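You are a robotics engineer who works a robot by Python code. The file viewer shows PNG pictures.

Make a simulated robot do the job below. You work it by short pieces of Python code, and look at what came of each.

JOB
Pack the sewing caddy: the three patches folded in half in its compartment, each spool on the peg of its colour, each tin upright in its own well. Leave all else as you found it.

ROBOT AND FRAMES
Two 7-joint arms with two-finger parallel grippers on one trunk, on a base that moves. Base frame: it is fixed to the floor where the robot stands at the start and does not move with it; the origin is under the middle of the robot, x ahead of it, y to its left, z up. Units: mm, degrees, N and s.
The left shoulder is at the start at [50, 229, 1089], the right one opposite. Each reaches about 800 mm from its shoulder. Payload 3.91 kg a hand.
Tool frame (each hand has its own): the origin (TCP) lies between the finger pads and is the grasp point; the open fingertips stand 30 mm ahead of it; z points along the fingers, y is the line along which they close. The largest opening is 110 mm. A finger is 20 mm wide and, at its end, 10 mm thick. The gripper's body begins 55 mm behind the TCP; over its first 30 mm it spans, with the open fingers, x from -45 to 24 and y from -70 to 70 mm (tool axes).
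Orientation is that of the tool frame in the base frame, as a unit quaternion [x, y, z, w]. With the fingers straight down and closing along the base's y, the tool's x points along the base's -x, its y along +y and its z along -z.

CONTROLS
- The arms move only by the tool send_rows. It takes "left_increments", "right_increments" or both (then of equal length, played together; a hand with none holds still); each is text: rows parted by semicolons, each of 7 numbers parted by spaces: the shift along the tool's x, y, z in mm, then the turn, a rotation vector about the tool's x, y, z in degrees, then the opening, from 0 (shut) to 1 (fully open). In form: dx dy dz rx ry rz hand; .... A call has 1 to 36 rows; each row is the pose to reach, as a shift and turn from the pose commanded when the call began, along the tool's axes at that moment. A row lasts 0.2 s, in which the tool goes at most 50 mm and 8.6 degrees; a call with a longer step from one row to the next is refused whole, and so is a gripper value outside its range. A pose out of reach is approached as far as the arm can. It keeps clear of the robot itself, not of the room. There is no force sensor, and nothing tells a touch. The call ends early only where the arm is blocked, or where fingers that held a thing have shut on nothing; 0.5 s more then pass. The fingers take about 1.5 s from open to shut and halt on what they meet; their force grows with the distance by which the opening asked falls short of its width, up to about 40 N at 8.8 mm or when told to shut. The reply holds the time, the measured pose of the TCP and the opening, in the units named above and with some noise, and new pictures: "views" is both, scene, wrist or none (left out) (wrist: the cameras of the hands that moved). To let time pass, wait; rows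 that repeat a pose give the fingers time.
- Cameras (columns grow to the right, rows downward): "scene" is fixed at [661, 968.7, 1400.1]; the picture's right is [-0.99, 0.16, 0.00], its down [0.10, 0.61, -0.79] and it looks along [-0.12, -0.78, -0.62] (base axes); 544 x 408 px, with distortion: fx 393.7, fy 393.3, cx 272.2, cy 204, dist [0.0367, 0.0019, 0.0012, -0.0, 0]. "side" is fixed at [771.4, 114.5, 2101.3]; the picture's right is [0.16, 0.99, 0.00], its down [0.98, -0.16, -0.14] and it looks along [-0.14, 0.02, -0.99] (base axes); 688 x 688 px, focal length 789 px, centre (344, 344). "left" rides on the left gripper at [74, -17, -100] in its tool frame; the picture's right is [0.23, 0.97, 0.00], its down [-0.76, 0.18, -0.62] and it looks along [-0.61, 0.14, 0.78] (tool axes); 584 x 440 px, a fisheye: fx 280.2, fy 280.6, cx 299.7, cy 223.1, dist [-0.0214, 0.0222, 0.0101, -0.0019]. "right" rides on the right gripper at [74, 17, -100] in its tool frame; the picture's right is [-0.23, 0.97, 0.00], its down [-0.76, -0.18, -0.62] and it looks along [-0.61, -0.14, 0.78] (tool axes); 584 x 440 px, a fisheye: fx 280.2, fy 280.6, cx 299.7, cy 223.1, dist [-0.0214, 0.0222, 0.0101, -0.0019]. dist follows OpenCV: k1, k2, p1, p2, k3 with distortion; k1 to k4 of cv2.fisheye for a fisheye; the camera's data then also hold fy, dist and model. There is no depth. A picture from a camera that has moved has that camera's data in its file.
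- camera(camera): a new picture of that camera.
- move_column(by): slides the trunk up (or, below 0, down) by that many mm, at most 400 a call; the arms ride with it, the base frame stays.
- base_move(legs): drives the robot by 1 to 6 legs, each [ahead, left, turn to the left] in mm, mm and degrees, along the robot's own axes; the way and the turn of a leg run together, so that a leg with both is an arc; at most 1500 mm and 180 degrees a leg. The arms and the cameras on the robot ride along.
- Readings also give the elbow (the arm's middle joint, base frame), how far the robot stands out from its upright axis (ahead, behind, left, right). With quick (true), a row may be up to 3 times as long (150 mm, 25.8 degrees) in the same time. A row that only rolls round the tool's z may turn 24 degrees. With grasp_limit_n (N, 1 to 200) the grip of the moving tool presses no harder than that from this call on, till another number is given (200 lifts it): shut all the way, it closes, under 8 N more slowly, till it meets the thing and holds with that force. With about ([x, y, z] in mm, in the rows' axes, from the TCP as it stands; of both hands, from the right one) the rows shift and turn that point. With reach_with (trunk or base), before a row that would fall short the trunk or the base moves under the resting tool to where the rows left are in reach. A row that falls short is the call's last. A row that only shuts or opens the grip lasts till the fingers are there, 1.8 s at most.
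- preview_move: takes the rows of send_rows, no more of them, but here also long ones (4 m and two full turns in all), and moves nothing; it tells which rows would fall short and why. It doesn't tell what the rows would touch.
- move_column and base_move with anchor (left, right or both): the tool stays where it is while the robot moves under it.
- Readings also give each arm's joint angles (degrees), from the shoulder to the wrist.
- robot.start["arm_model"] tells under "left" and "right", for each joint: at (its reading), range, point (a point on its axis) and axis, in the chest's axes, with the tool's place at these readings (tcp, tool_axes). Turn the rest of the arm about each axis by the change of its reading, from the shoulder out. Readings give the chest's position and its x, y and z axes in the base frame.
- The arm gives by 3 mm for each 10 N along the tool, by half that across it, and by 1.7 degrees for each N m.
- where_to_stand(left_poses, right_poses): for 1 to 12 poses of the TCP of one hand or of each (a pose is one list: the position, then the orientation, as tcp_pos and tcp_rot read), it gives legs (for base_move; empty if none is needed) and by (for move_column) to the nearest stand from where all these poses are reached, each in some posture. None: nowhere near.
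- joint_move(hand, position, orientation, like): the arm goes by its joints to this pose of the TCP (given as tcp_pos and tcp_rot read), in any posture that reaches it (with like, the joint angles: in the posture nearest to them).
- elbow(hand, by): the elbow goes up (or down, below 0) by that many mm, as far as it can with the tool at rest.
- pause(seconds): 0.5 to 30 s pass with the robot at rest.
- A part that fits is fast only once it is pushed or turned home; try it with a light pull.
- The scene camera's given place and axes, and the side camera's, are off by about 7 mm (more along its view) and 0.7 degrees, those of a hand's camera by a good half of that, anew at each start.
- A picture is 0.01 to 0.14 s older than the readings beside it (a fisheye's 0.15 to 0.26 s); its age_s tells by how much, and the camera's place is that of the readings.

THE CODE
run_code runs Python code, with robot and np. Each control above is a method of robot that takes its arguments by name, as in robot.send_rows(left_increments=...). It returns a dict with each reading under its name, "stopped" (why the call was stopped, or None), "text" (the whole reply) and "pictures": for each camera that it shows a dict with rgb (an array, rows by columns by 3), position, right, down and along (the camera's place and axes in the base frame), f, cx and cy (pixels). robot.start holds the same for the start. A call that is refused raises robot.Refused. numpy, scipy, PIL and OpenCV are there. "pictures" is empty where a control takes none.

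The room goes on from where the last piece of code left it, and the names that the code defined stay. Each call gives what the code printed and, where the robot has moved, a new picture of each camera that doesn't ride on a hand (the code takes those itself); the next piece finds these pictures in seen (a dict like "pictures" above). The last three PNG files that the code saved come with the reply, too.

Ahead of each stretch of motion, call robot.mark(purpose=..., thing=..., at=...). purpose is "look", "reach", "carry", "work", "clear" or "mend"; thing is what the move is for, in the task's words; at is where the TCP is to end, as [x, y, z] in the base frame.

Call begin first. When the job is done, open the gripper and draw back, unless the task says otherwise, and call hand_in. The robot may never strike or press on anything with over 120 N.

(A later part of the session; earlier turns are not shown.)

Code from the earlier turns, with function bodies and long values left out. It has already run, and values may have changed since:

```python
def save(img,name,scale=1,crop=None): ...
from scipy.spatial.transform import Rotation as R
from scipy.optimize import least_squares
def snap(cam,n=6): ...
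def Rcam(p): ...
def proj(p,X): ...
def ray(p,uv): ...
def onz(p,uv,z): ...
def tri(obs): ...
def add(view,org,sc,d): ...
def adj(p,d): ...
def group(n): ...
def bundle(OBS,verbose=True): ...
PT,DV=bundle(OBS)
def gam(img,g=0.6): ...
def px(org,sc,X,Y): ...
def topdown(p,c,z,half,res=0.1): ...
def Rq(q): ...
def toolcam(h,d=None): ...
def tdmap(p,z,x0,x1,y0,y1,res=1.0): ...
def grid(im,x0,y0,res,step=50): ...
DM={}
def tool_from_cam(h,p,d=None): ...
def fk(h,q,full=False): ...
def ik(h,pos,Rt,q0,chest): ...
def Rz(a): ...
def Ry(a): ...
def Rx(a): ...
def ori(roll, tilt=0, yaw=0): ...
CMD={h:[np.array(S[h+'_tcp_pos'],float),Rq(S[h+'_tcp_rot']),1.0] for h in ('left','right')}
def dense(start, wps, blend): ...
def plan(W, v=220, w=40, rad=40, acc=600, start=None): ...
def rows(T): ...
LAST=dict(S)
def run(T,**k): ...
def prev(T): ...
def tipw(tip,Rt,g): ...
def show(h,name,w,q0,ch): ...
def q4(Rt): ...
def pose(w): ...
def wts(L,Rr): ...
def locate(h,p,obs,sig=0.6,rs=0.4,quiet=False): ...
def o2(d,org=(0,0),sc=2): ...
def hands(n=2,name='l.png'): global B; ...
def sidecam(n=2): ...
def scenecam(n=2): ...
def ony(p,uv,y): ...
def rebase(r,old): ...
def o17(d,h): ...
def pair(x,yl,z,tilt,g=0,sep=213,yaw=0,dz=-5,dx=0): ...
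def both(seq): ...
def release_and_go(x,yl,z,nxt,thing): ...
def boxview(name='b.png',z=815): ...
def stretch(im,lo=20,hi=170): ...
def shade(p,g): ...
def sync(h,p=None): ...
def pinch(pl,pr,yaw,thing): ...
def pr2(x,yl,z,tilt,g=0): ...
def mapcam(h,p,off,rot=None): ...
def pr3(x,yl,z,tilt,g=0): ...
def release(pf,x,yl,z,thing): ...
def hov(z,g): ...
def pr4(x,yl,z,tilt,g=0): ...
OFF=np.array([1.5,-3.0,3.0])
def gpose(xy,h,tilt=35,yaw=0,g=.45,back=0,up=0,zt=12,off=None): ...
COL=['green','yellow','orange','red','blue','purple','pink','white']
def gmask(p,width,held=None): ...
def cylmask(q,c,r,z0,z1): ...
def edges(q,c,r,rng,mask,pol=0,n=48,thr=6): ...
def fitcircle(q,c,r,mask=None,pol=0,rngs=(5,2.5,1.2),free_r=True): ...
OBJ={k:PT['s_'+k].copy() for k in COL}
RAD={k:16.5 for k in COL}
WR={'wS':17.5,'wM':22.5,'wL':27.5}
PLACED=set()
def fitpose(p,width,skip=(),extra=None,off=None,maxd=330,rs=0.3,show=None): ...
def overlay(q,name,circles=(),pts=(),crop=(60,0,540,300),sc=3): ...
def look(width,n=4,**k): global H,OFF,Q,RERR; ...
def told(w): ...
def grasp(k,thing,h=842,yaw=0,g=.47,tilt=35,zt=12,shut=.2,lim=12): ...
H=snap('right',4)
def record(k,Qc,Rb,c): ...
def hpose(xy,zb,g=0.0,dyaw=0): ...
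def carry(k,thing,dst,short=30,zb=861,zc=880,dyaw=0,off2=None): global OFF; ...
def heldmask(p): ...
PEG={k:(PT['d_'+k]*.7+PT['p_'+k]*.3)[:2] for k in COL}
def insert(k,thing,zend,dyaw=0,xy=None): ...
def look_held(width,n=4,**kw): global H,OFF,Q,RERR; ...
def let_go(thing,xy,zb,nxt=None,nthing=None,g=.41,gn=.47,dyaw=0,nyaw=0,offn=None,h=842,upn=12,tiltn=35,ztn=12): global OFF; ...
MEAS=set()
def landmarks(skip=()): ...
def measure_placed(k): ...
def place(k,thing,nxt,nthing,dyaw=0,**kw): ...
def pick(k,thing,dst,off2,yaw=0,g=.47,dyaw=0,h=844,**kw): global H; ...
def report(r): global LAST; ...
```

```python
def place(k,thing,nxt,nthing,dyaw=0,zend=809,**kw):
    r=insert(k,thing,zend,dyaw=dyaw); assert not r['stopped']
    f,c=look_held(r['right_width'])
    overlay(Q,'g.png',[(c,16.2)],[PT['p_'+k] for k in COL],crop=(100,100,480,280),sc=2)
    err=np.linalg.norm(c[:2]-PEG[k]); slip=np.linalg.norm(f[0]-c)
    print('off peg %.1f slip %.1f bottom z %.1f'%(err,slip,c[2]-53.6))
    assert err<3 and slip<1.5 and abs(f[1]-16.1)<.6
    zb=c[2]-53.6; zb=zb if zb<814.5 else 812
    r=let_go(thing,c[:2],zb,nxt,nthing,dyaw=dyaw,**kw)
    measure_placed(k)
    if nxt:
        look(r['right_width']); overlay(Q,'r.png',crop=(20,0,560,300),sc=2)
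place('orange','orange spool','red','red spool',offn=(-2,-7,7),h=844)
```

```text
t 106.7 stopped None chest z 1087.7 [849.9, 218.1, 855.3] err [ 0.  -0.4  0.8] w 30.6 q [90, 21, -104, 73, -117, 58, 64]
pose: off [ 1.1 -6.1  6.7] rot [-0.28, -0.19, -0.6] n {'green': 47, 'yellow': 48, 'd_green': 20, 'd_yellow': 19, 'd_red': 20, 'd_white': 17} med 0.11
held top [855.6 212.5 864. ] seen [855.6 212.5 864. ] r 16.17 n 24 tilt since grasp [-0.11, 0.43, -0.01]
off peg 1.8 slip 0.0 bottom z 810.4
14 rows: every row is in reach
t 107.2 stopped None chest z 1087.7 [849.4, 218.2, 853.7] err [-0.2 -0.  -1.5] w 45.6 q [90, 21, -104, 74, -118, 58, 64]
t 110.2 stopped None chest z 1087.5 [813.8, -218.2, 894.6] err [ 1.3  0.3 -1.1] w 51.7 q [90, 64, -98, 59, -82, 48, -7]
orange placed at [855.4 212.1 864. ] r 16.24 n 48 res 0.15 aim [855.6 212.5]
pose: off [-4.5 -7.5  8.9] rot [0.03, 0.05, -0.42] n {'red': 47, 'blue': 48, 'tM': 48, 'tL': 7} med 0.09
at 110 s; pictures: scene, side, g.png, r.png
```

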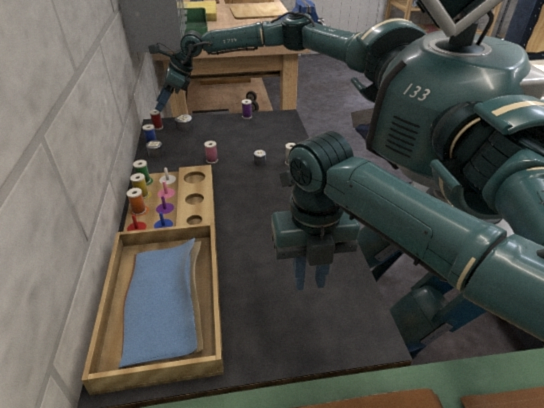

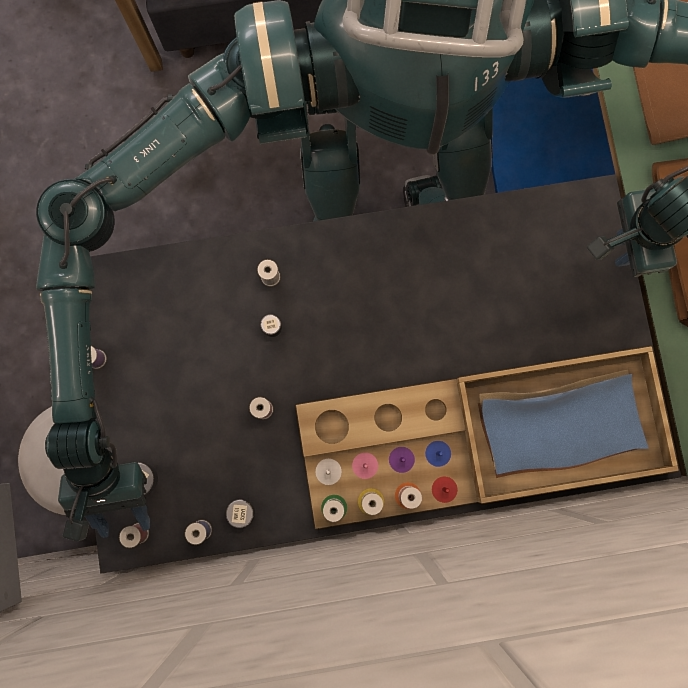

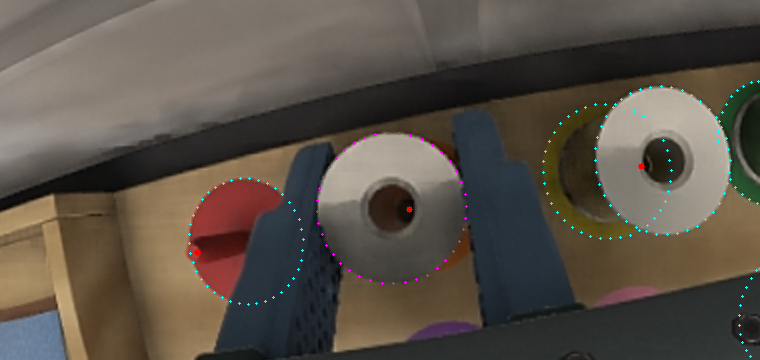

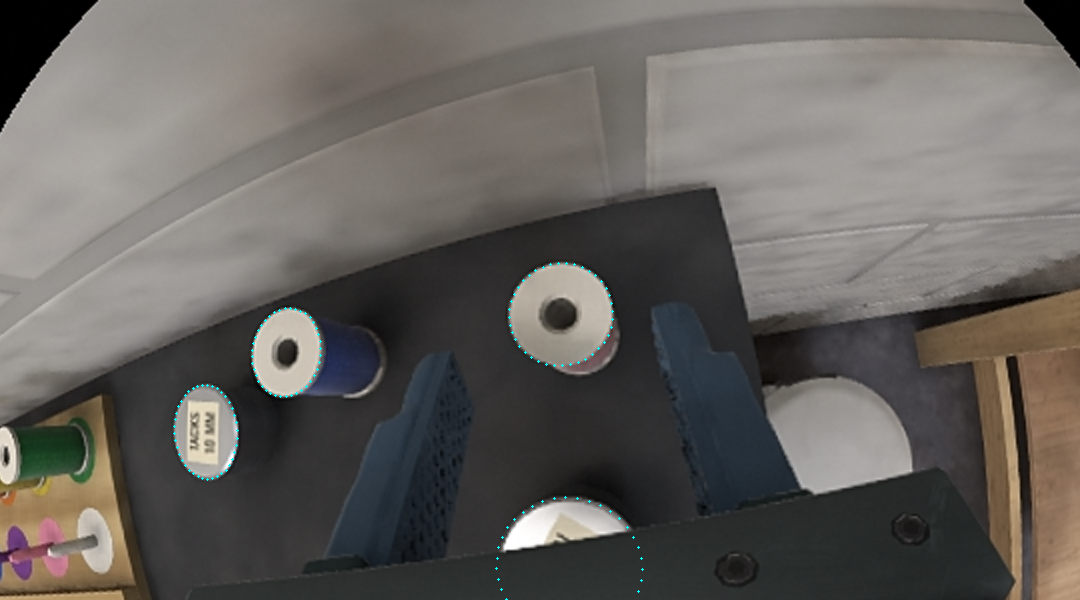

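```python
pick('red','red spool',PEG['red'],(0.5,-6.5,7),h=844,zc=882)
```

```text
target [ 843.3 -225.5  853.5] 16.127286735590186 map [ 843.1 -225.5  853.5]
t 113.3 stopped None chest z 1087.4 [840.7, -218.8, 844.4] err [-0.2 -0.8 -0.6] w 29.8 q [82, 55, -96, 46, -77, 44, -14]
pose: off [-3.3 -7.1  5.1] rot [-0.12, -0.03, -0.46] n {'red': 22, 'blue': 47, 'tM': 48} med 0.11
gripped [ 843.3 -225.5  853.5] 16.085687462581745 22
held top in tool [ 7.6 -0.2  0.3]
t 116.7 stopped None chest z 1088.4 [816.6, 277.1, 901.9] err [-1.1 -0.4 -1.6] w 29.8 q [96, 16, -105, 80, -116, 65, 73]
pose: off [ 1.6 -9.9  8.8] rot [-0.28, -0.41, -0.57] n {'green': 47, 'yellow': 48, 'orange': 48, 'd_green': 17, 'd_yellow': 30, 'd_orange': 20, 'd_red': 21, 'd_blue': 11, 'd_purple': 23, 'd_pink': 44, 'd_white': 45, 'wL': 14} med 0.13
held top [824.2 267.4 914.9] seen [824.2 267.4 914.9] r 16.10 n 22 tilt since grasp [-0.21, -0.14, -0.08]
at 117 s; pictures: scene, side, g.png, r.png
```

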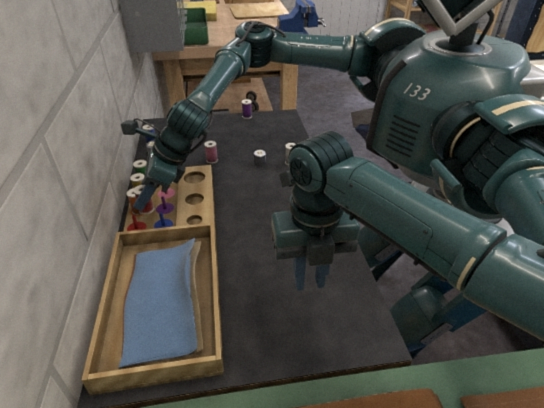

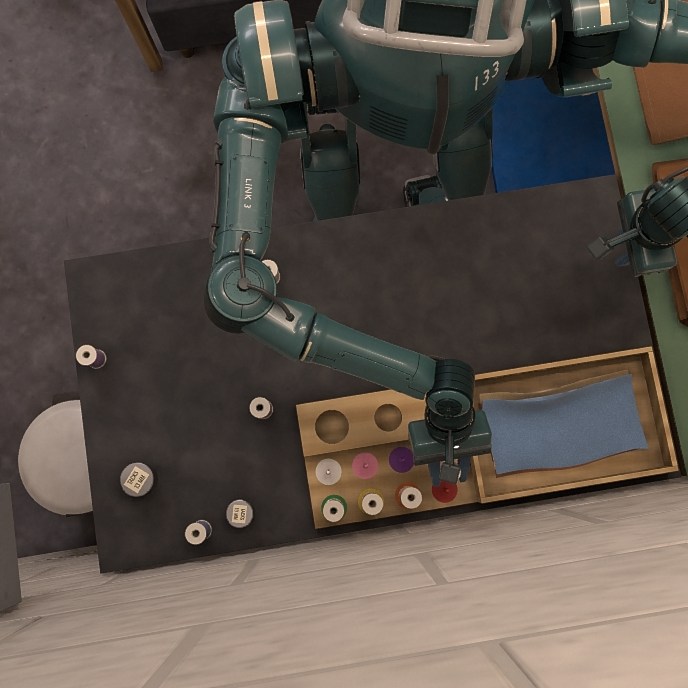

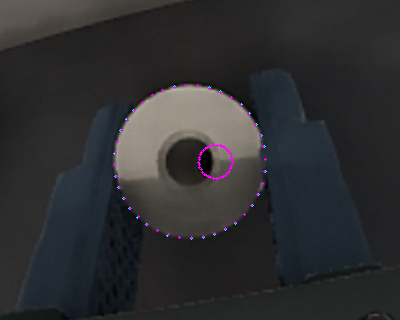

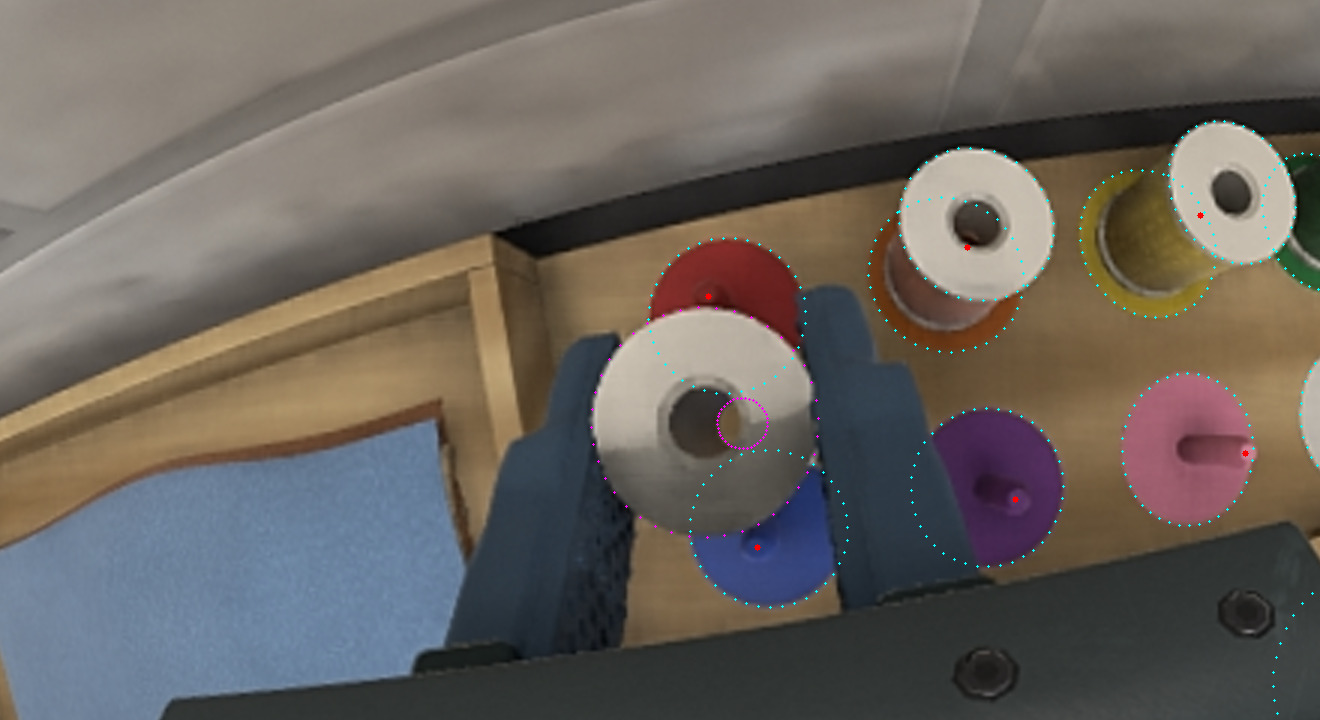

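```python
w=hpose(PEG['red'],854)
robot.mark(purpose='carry',thing='red spool',at=list(map(float,hpose(PEG['red'],811)[0])))
r=run(plan({'right':[w]},v=80,acc=400))
f,c=look_held(r['right_width'])
def insert(k,thing,zend,dyaw=0,xy=None):
    xy=PEG[k] if xy is None else xy
    W=[hpose(xy,849,dyaw=dyaw),hpose(xy,836,dyaw=dyaw),hpose(xy,zend,dyaw=dyaw)]
    T=plan({'right':W},v=[40,30,70],rad=[2,2],acc=400)
    robot.mark(purpose='carry',thing=thing,at=list(map(float,W[-1][0])))
    return run(T)
place('red','red spool','blue','blue spool',zend=810,offn=(-3,-7.5,8),h=844,gn=.45)
```

```text
t 117.8 stopped None chest z 1088.4 [846.6, 280.5, 895.7] err [-0.  -0.4  1. ] w 29.8 q [94, 12, -104, 70, -114, 62, 67]
pose: off [ 0.1 -5.8  5.3] rot [-0.29, -0.18, -0.58] n {'green': 48, 'yellow': 48, 'orange': 48, 'd_green': 14, 'd_yellow': 28, 'd_orange': 16, 'd_blue': 10, 'd_purple': 12, 'd_pink': 17, 'd_white': 47, 'wL': 8} med 0.10
held top [852.6 274.9 905.1] seen [852.6 274.8 905.1] r 16.10 n 22 tilt since grasp [-0.14, 0.07, 0.02]
t 119.3 stopped None chest z 1088.4 [848.8, 277.1, 853.7] err [ 0.8  0.3 -0.4] w 29.8 q [90, 12, -106, 68, -117, 59, 68]
pose: off [ 0.9 -5.9  7.5] rot [-0.27, -0.14, -0.43] n {'yellow': 48, 'orange': 48, 'd_green': 5, 'd_yellow': 21, 'd_orange': 17, 'd_pink': 14, 'd_white': 45, 'wL': 11} med 0.13
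held top [856.  271.4 865.3] seen [856.1 271.2 865.3] r 16.04 n 22 tilt since grasp [-0.12, 0.04, 0.18]
off peg 1.5 slip 0.2 bottom z 811.7
13 rows: every row is in reach
t 120.0 stopped None chest z 1088.4 [848.8, 276.8, 853.6] err [ 0.1 -0.3 -0.1] w 44.8 q [90, 12, -106, 68, -117, 58, 69]
t 122.9 stopped None chest z 1088.3 [824.9, -116.9, 894.2] err [-0.2  0.2 -0.5] w 47.9 q [95, 60, -105, 74, -95, 47, 18]
red placed at [856.1 271.3 864. ] r 16.19 n 48 res 0.18 aim [856.  271.4]
pose: off [-1.8 -7.3  6. ] rot [-0.16, -0.21, -0.6] n {'green': 44, 'blue': 48, 'tM': 19, 'd_green': 31, 'd_white': 30} med 0.14
at 123 s; pictures: scene, side, g.png, r.png
```

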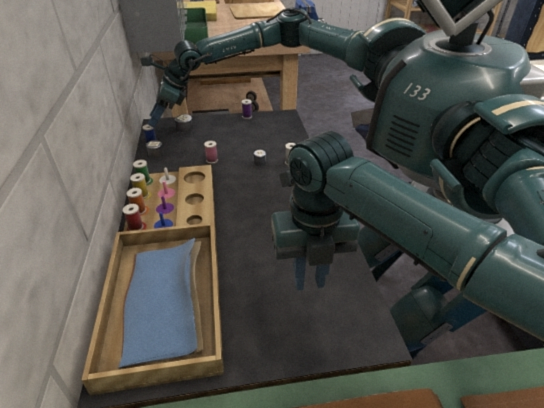

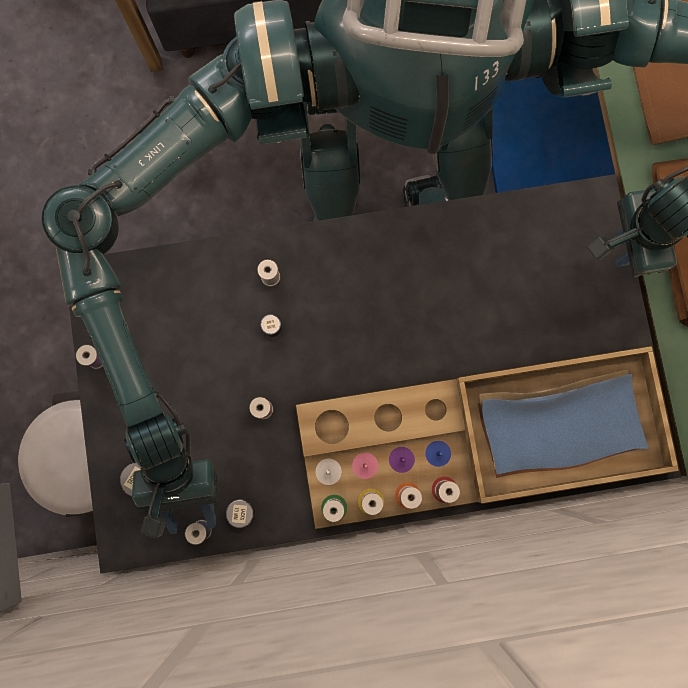

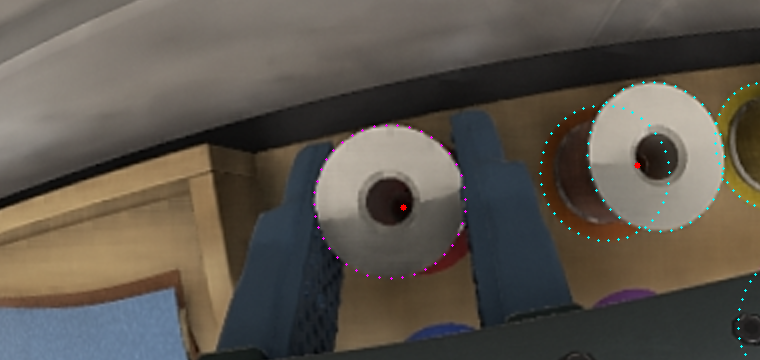

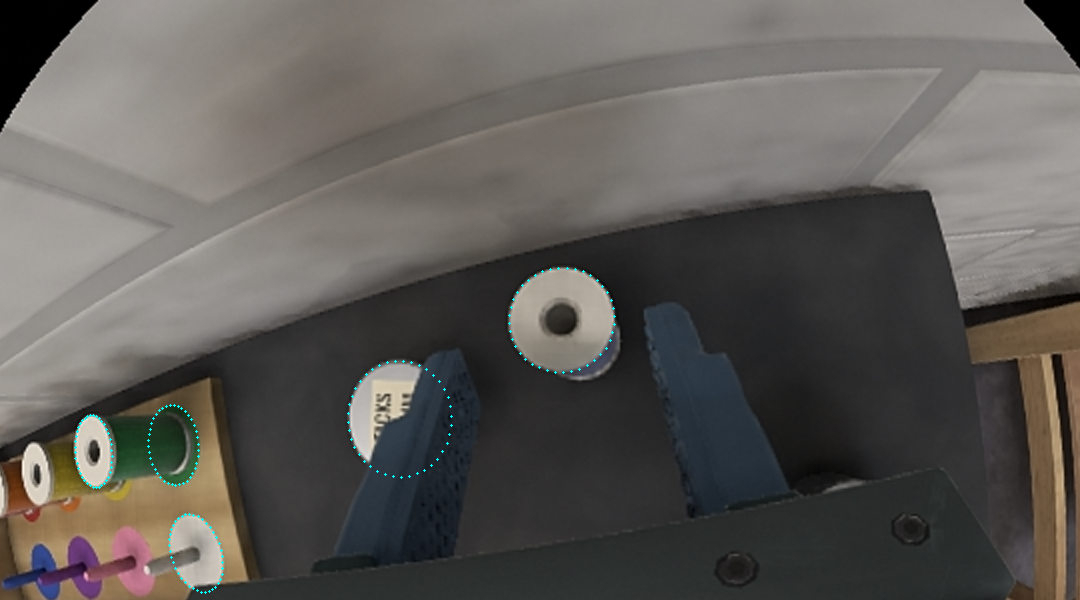

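```python
def carry(k,thing,dst,zb=856,zc=882,dyaw=0,off2=None):
    global OFF,RERR
    c=OBJ[k]; d=np.array(dst[:2]); u=(d-c[:2]); L=np.linalg.norm(u); u/=L
    W=[hpose(c[:2],zc)]
    if off2 is not None: OFF=np.array(off2,float); RERR=R.from_rotvec(np.radians([-.28,-.5,-.6])).as_matrix()
    W+=[hpose(d,zc,dyaw=dyaw),hpose(d,zb+6,dyaw=dyaw),hpose(d,zb,dyaw=dyaw)]
    T=plan({'right':W},v=[150,230,70,25],rad=[22,18,2])
    robot.mark(purpose='carry',thing=thing,at=list(map(float,W[-1][0])))
    return run(T)
pick('blue','blue spool',PEG['blue'],(0.4,-6.2,7),g=.45,h=844)
```

```text
target [ 854.9 -124.5  853.6] 16.056738630734504 map [ 854.7 -124.6  853.6]
t 125.8 stopped None chest z 1088.3 [849.9, -117.5, 846.9] err [ 0.1 -0.3 -0.9] w 29.8 q [88, 54, -104, 64, -92, 41, 13]
pose: off [-1.4 -6.1  4.2] rot [-0.2, -0.07, -0.49] n {'green': 46, 'blue': 23, 'tM': 24, 'd_green': 27, 'd_white': 32} med 0.18
gripped [ 855.3 -123.5  853.6] 15.949982595237252 22
held top in tool [ 7.2 -0.1  2.1]
t 129.1 stopped None chest z 1087.7 [788.6, 277.3, 898.5] err [-0.4  0.1 -1.6] w 29.8 q [98, 18, -106, 88, -116, 66, 78]
pose: off [ 0.8 -5.1  7.2] rot [-0.26, -0.54, -0.62] n {'green': 46, 'yellow': 48, 'orange': 48, 'red': 48, 'd_green': 18, 'd_yellow': 30, 'd_orange': 29, 'd_red': 29, 'd_purple': 36, 'd_pink': 45, 'd_white': 45, 'wL': 25} med 0.13
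held top [796.  272.4 908. ] seen [796.  272.3 908. ] r 15.92 n 23 tilt since grasp [-0.18, 0.11, 0.38]
at 129 s; pictures: scene, side, g.png, r.png
```

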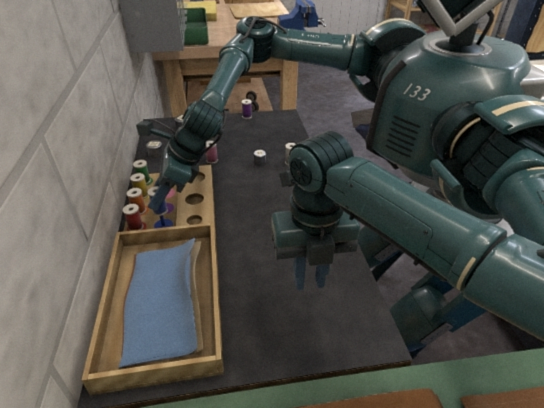

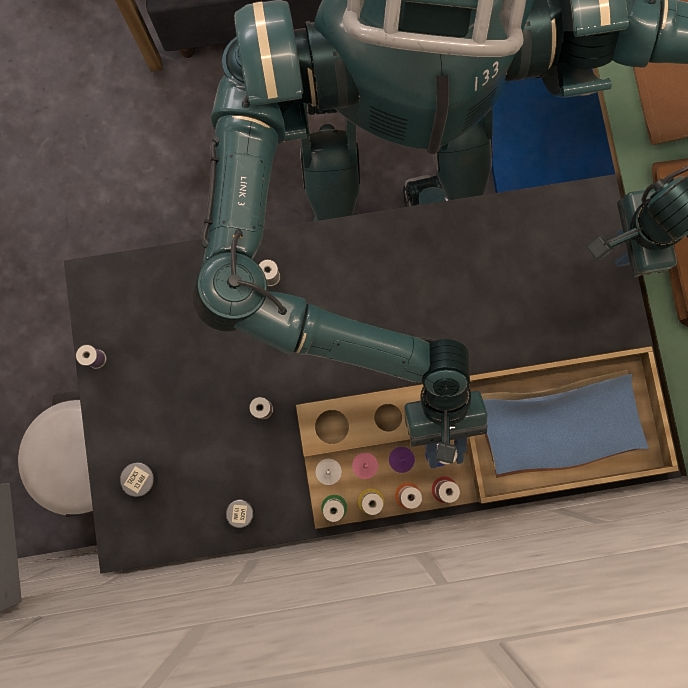

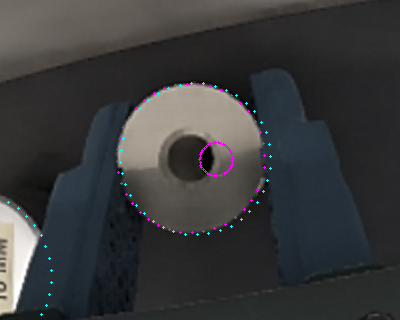

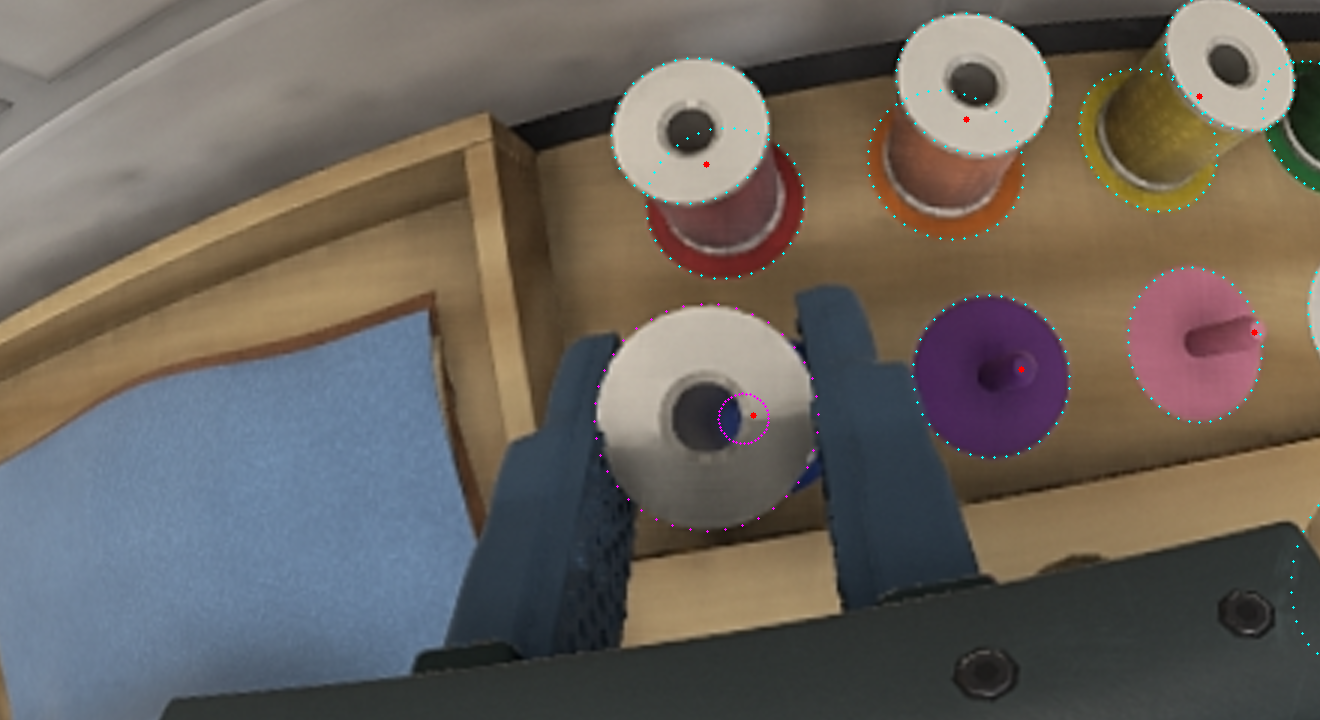

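```python
def prev(T):
    n=len(next(iter(T.values()))); T={h:T[h][::-1][::int(np.ceil(n/36))][::-1] for h in T}
    r=robot.preview_move(**rows(T)); print(n,'rows:',r['text']); assert 'every row is in reach' in r['text']
def blend():
    global OFF
    OFF=0.5*OFF+0.5*np.array([0.6,-5.9,7.]); print('use off',OFF)
blend()
place('blue','blue spool','purple','purple spool',zend=810,offn=(-3,-6.5,5),h=844)
```

```text
use off [ 0.7 -5.5  7.1]
t 130.4 stopped None chest z 1087.8 [788.8, 276.1, 856.6] err [ 0.1 -0.4  2.6] w 29.8 q [93, 18, -108, 86, -121, 63, 81]
pose: off [ 1.2 -5.5 11.7] rot [-0.48, -0.71, -0.61] n {'yellow': 48, 'orange': 48, 'red': 48, 'd_green': 18, 'd_yellow': 30, 'd_orange': 29, 'd_red': 29, 'd_purple': 38, 'd_pink': 44, 'd_white': 46, 'wL': 34} med 0.17
held top [796.9 270.8 870.7] seen [796.9 270.7 870.7] r 15.93 n 22 tilt since grasp [-0.33, -0.24, -0.09]
off peg 0.5 slip 0.1 bottom z 817.1
19 rows: every row is in reach
t 131.3 stopped None chest z 1087.7 [788.8, 276.5, 848.5] err [ 0.2  0.3 -3. ] w 44.8 q [93, 18, -108, 86, -122, 62, 81]
t 135.1 stopped None chest z 1089.0 [520.5, -252.0, 894.1] err [-1.6  0.1 -3.6] w 50.7 q [112, 121, -108, 110, -93, 62, -12]
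blue placed at [797.2 271.2 864. ] r 16.21 n 48 res 0.13 aim [796.9 270.8]
pose: off [-4.4 -7.   9.8] rot [0.0, 0.01, 0.0] n {'purple': 48} med 0.07
at 135 s; pictures: scene, side, g.png, r.png
```

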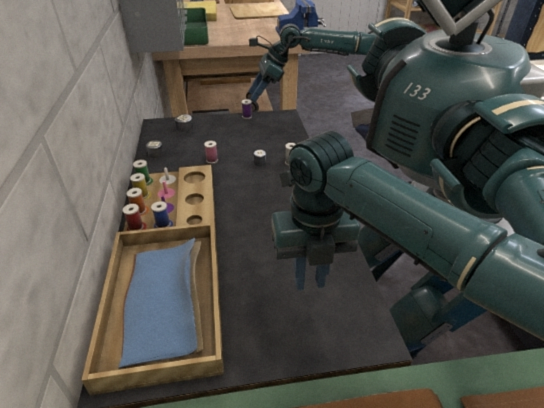

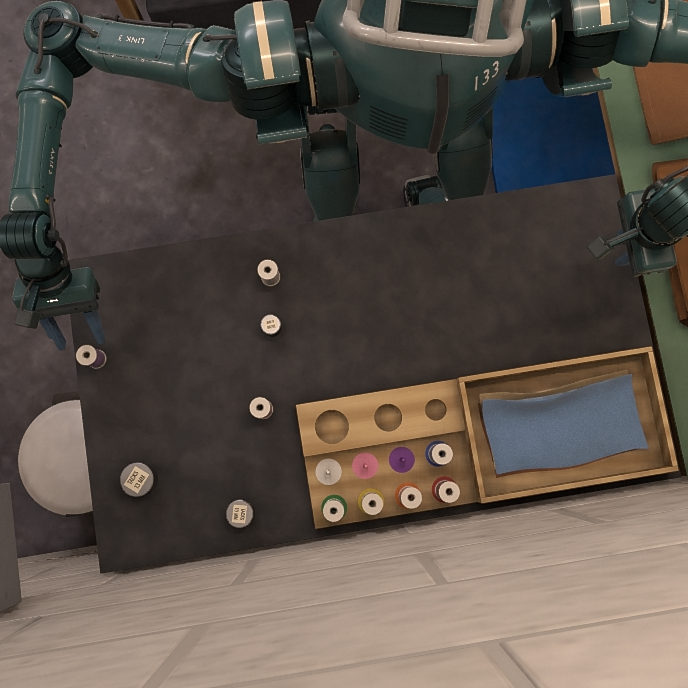

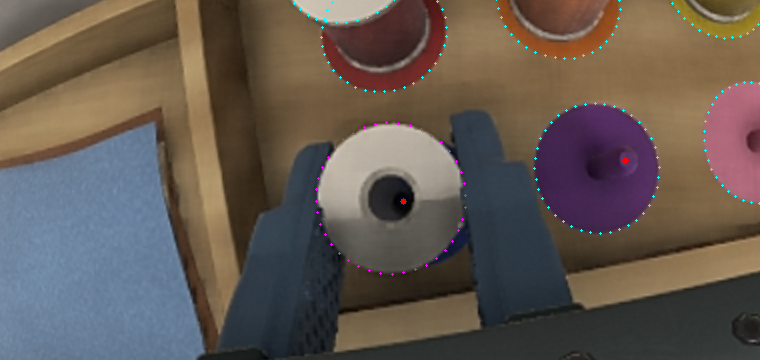

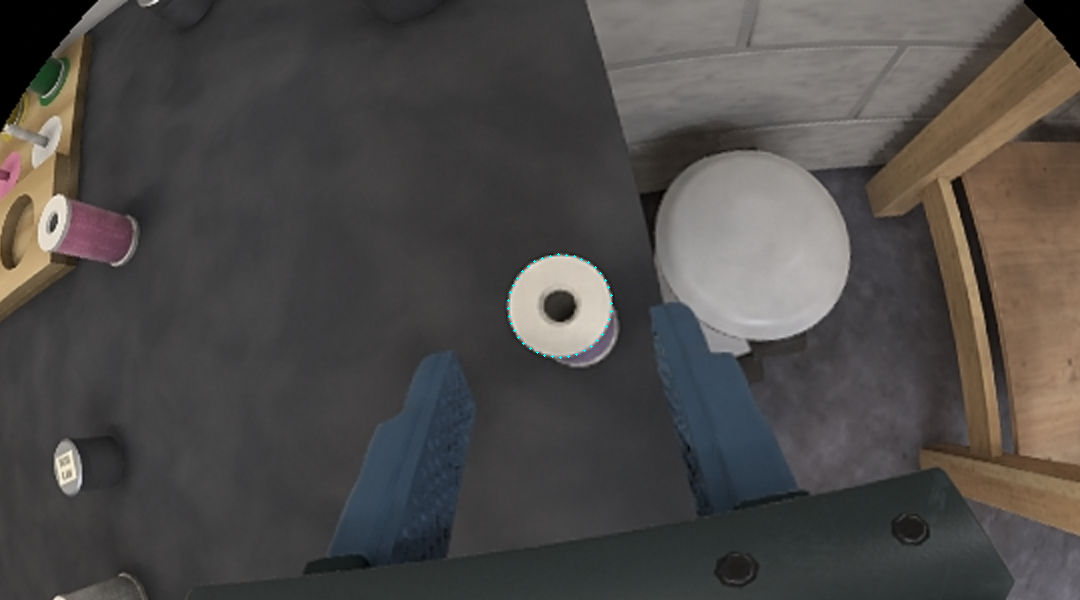

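```python
import inspect
RPRI=R.from_rotvec(np.radians([-.3,-.6,-.5])).as_matrix()
def fitpose(p,width,skip=(),extra=None,off=None,maxd=420,rs=0.3,show=None):
    a,Ra=tool_from_cam('right',p)
    base=adj(p,DM['right']); base['position']=a+RPRI@(base['position']-a)+(OFF if off is None else off)
    base['right'],base['down'],base['along']=(RPRI@Rcam(base)).T
    gm=gmask(p,width); gm=gm if extra is None else gm|extra
    d=np.zeros(6); L=[l for l in landmarks(skip) if np.linalg.norm(l[1]-base['position'])<maxd]
    for rng in (5,2.5,1.5,1.2):
        q=adj(base,d); data=[]
        cm={k:cylmask(q,OBJ[k],RAD[k]+.7,OBJ[k][2]-(54 if k in COL else 33),OBJ[k][2]) for k in OBJ if k not in skip}
        for k,c,r,pol in L:
            m=gm.copy()
            for kk in cm:
                if kk!=k and (OBJ[kk][2]>c[2]+5): m|=cm[kk]
            E=edges(q,c,r,rng*max(1,np.linalg.norm(c-base['position'])/250),m,pol)
            if len(E)>=5: data.append((k,c,r,E))
        def f(d):
            qq=adj(base,d); res=[]
            for k,c,r,E in data:
                res.append((np.linalg.norm(onz(qq,E,c[2])[:,:2]-c[:2],axis=1)-r)/0.4*(1 if k[0] in 'dw' else .7)*min(1,(200/np.linalg.norm(c-qq['position']))**2))
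            return np.concatenate(res+[d[:3]/1.5,d[3:]/rs*2])
        s=least_squares(f,d,loss='soft_l1'); d=s.x
    q=adj(base,d); b,Rb=tool_from_cam('right',q,DM['right'])
    print('pose: off',b-a,'rot',np.round(np.degrees(R.from_matrix(Rb@Ra.T).as_rotvec()),2).tolist(),'landmarks',len(data),'med %.2f'%np.median(np.abs(s.fun)*.4))
    q['data']=data
    return q,b-a,Rb
look(LAST['right_width'])
pick('purple','purple spool',PEG['purple'],(0.6,-5.8,7),h=844)
```

```text
pose: off [-4.9 -6.4  9.5] rot [-0.37, -0.52, -0.51] landmarks 4 med 0.07
target [ 551.8 -258.6  853.6] 16.149505016156564 map [ 551.8 -258.6  853.6]
t 138.0 stopped None chest z 1088.3 [551.1, -252.1, 845.2] err [1.3 0.1 0.8] w 29.3 q [113, 115, -119, 105, -96, 51, -10]
pose: off [-3.8 -6.9  6.7] rot [0.18, -0.66, -0.47] landmarks 2 med 0.19
gripped [ 551.8 -258.1  853.6] 16.5630271183546 22
held top in tool [ 5.3 -0.9  1.3]
t 141.9 stopped None chest z 1088.0 [794.0, 215.3, 901.8] err [ 3.2 -1.   1.2] w 29.3 q [100, 28, -109, 93, -116, 62, 75]
pose: off [ 1.4 -5.4  6.6] rot [-0.3, -0.59, -0.59] landmarks 13 med 0.10
held top [800.2 210.6 910.6] seen [800.2 210.3 910.6] r 16.50 n 22 tilt since grasp [0.13, -0.16, -0.13]
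at 142 s; pictures: scene, side, g.png, r.png
```

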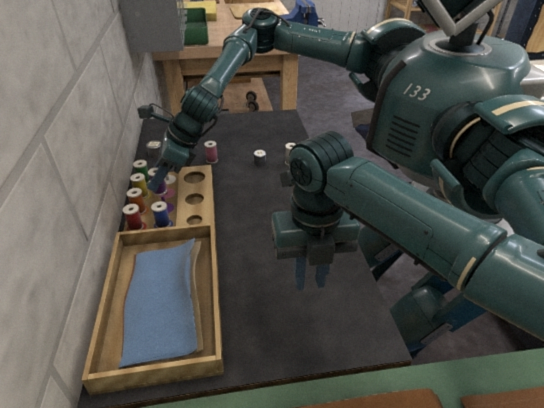

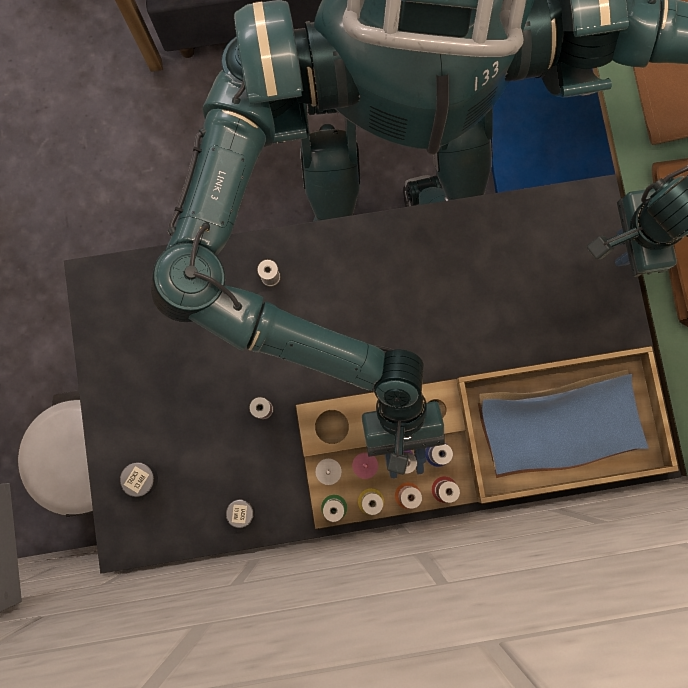

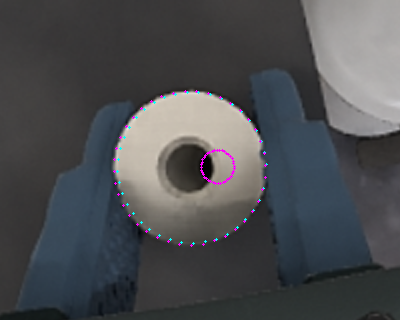

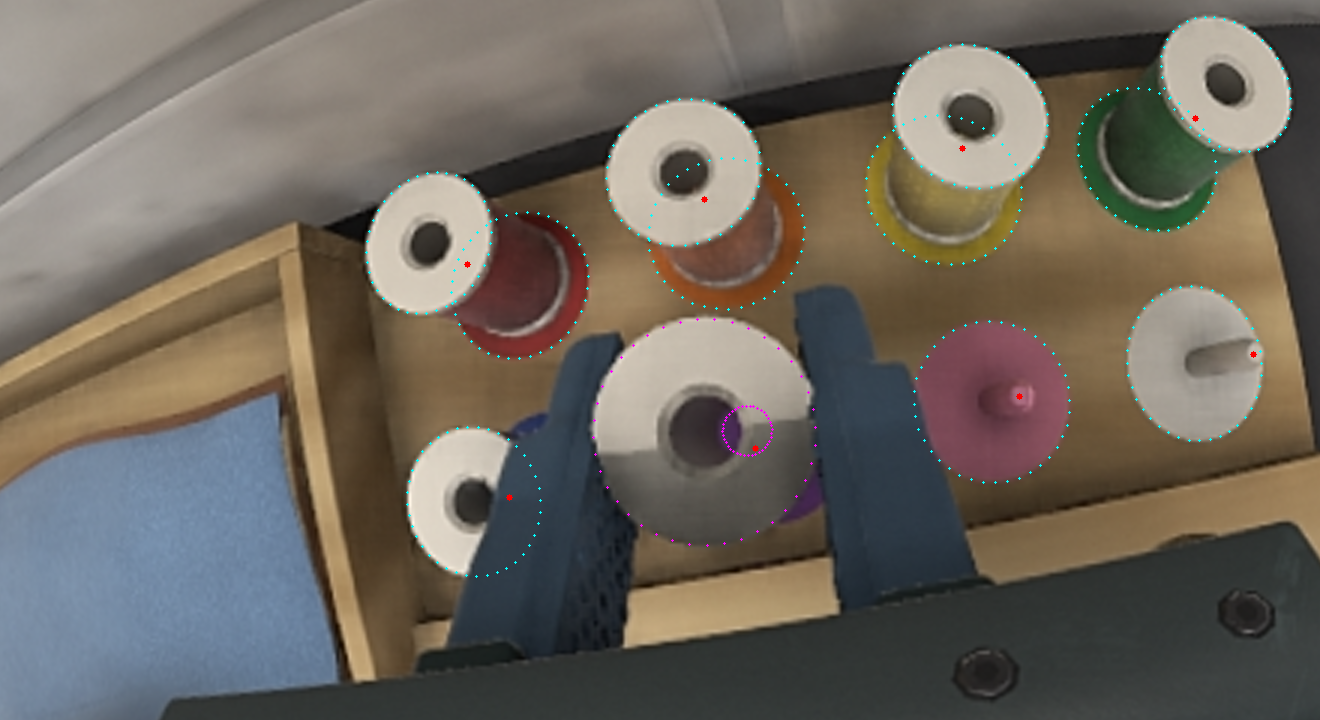

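```python
blend()
OFF=OFF+np.array([0,0.8,2.0])
def place(k,thing,nxt,nthing,dyaw=0,zend=810,**kw):
    f0=look_ref[0]
    r=insert(k,thing,zend,dyaw=dyaw); assert not r['stopped']
    f,c=look_held(r['right_width'])
    overlay(Q,'g.png',[(c,16.2)],[PT['p_'+k] for k in COL],crop=(100,100,480,280),sc=2)
    err=np.linalg.norm(c[:2]-PEG[k]); slip=np.linalg.norm(f[0]-c)
    print('off peg %.1f slip %.1f bottom z %.1f'%(err,slip,c[2]-53.6))
    assert err<3 and slip<1.5 and abs(f[1]-f0)<.3
    zb=c[2]-53.6; zb=zb if zb<815.5 else zb-3
    r=let_go(thing,c[:2],zb,nxt,nthing,dyaw=dyaw,**kw)
    measure_placed(k)
    if nxt:
        look(r['right_width']); overlay(Q,'r.png',crop=(20,0,560,300),sc=2)
look_ref=[16.5]
place('purple','purple spool','pink','pink spool',zend=810,offn=(-1.5,-6.8,7),h=844)
```

```text
use off [ 1.  -5.6  6.8]
t 143.4 stopped None chest z 1088.6 [790.6, 215.3, 853.0] err [ 0.2 -0.   0.2] w 29.3 q [95, 27, -112, 92, -122, 58, 80]
pose: off [ 1.2 -5.8 14.3] rot [-0.39, -0.64, -0.58] landmarks 11 med 0.13
held top [796.6 210.4 869.2] seen [796.6 210.2 869.2] r 16.53 n 21 tilt since grasp [0.08, -0.23, -0.12]
off peg 0.9 slip 0.2 bottom z 815.6
11 rows: every row is in reach
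t 144.1 stopped None chest z 1088.6 [790.7, 215.2, 849.7] err [ 0.4 -0.1 -0.2] w 45.2 q [95, 27, -112, 91, -122, 58, 79]
t 146.4 stopped None chest z 1087.3 [647.7, 8.1, 896.8] err [0.3 0.1 1.1] w 52.6 q [108, 78, -117, 128, -122, 60, 60]
purple placed at [797.  210.5 864. ] r 16.11 n 48 res 0.18 aim [796.6 210.4]
pose: off [-2.1 -6.7  6.6] rot [-0.46, -1.39, -0.52] landmarks 19 med 0.13
at 146 s; pictures: scene, side, g.png, r.png
```

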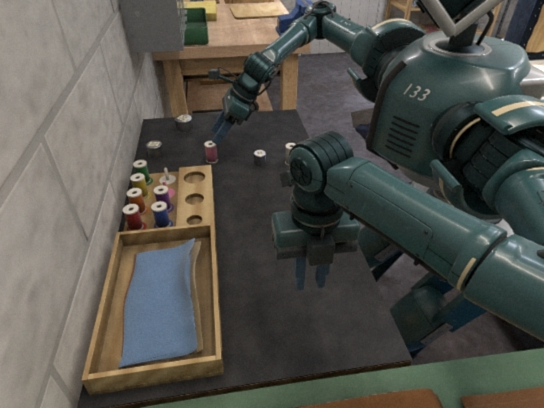

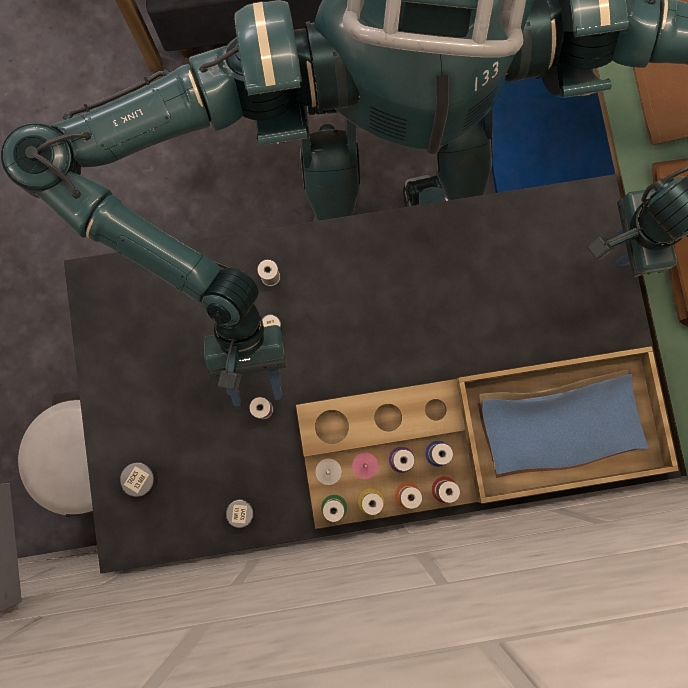

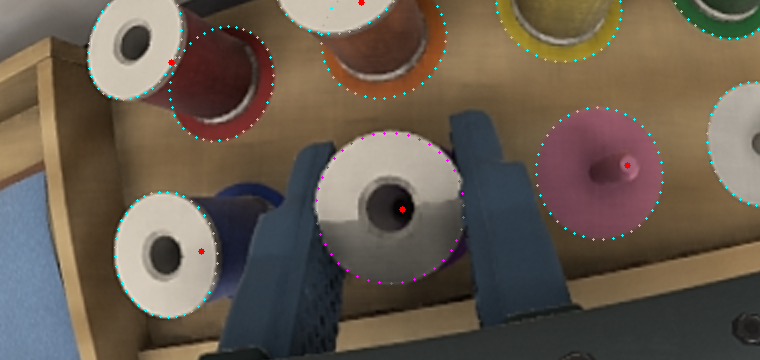

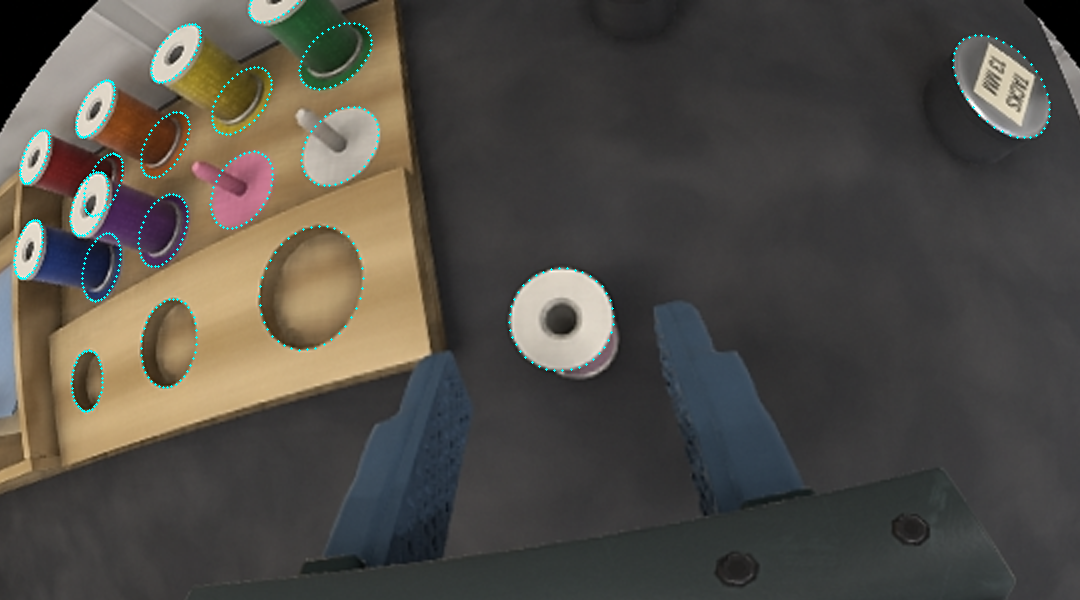

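```python
pick('pink','pink spool',PEG['pink'],(0.6,-5.8,7),h=844)
```

```text
target [678.8   1.2 853.5] 16.038261773200144 map [678.6   1.2 853.5]
t 149.3 stopped None chest z 1087.3 [674.4, 7.8, 847.3] err [ 0.4 -0.1  0.1] w 30.8 q [103, 71, -121, 120, -127, 52, 64]
pose: off [-0.1 -6.7  3.2] rot [-0.55, -1.84, -0.48] landmarks 12 med 0.14
gripped [678.7   1.  853.5] 15.932766409227805 24
held top in tool [5.5 0.3 0.1]
t 151.6 stopped None chest z 1088.9 [791.9, 157.3, 898.0] err [ 0.8 -0.  -1.5] w 30.8 q [102, 36, -113, 96, -115, 58, 71]
pose: off [ 0.7 -5.1 10.9] rot [-0.31, -0.62, -0.61] landmarks 13 med 0.08
held top [796.9 152.2 912.2] seen [796.8 152.6 912.2] r 15.90 n 23 tilt since grasp [-0.18, 0.38, -0.23]
at 152 s; pictures: scene, side, g.png, r.png
```

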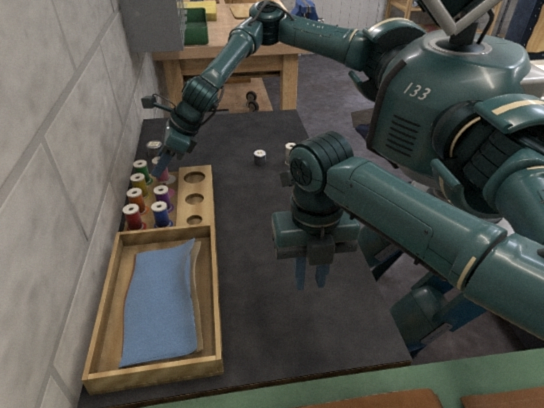

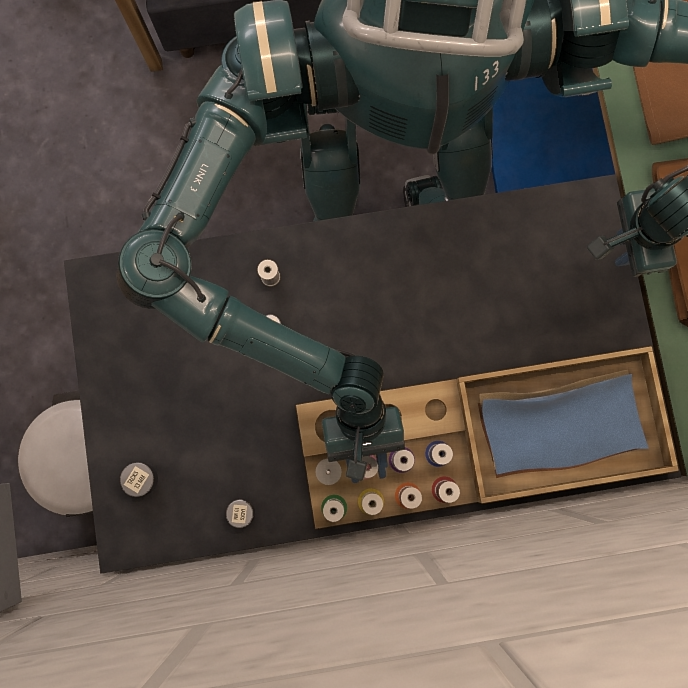

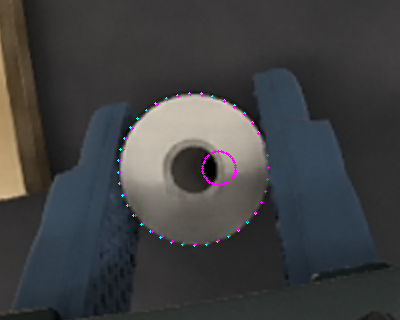

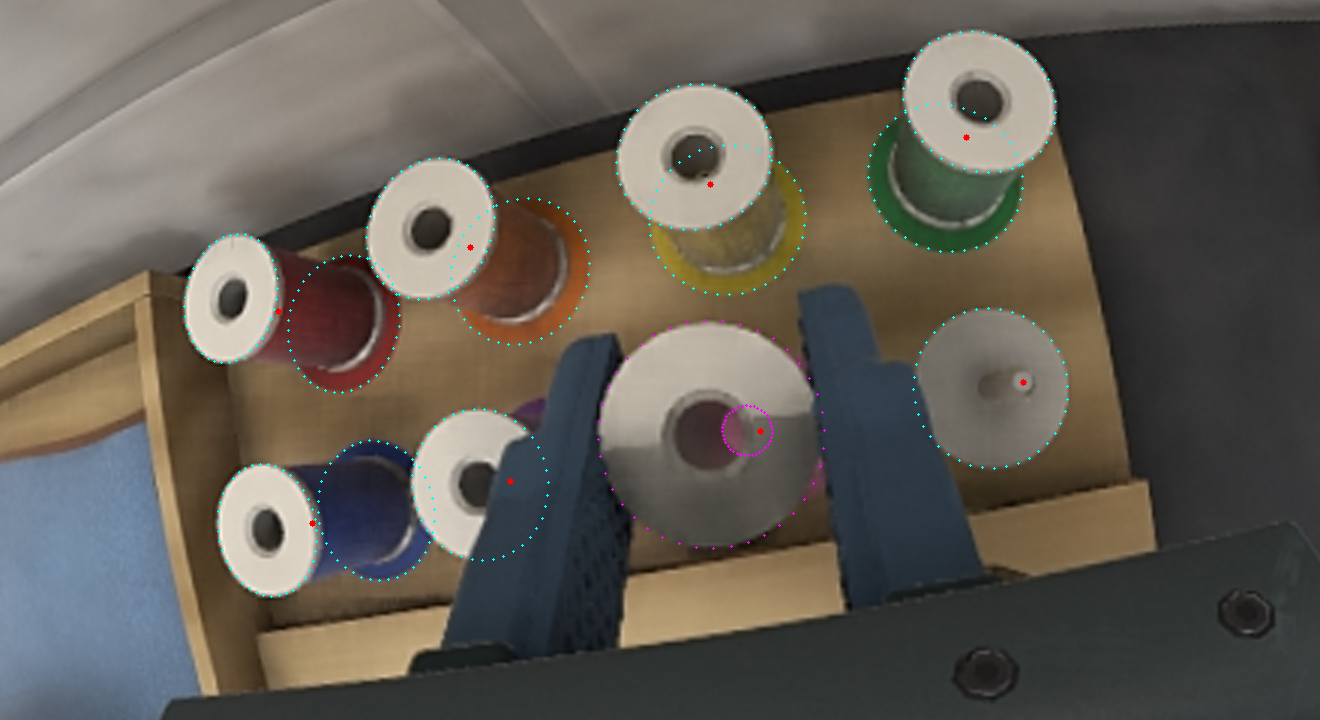

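```python
w=hpose(PEG['pink'],880)
Wt=[w,gpose(OBJ['white'],844,35,85,.47,back=52,up=32),gpose(OBJ['white'],844,35,85,.47,back=45,up=12),gpose(OBJ['white'],844,35,85,.47),gpose(OBJ['white'],844,35,85,.47,up=82),hpose(PEG['white'],882)]
prev(plan({'right':Wt}))
blend(); OFF=OFF+np.array([0,0.3,0]); look_ref=[15.9]
place('pink','pink spool','white','white spool',zend=810,offn=(-1,-5,6),h=844,nyaw=85)
```

```text
26 rows: every row is in reach
use off [ 0.6 -5.5  8.9]
t 153.1 stopped None chest z 1089.1 [791.6, 156.4, 855.8] err [ 0.5 -0.3  4.3] w 30.8 q [97, 36, -114, 95, -122, 54, 74]
pose: off [ 0.5 -5.9  9.4] rot [-0.37, -0.48, -0.51] landmarks 13 med 0.14
held top [796.2 150.3 868.6] seen [796.2 150.6 868.6] r 15.92 n 24 tilt since grasp [0.18, -0.34, 0.39]
off peg 0.9 slip 0.2 bottom z 815.0
16 rows: every row is in reach
t 153.9 stopped None chest z 1089.0 [791.0, 157.2, 851.6] err [-0.1  0.7 -4.4] w 44.6 q [97, 35, -114, 95, -122, 55, 74]
t 157.3 stopped None chest z 1088.3 [458.5, 19.1, 893.9] err [-0.4  0.1 -2.8] w 50.7 q [113, 110, -117, 135, -68, 74, -63]
pink placed at [797.3 151.  864. ] r 16.15 n 48 res 0.22 aim [796.2 150.3]
pose: off [-0.6 -5.6  8.8] rot [-0.25, -0.5, -0.24] landmarks 3 med 0.11
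at 157 s; pictures: scene, side, g.png, r.png
```

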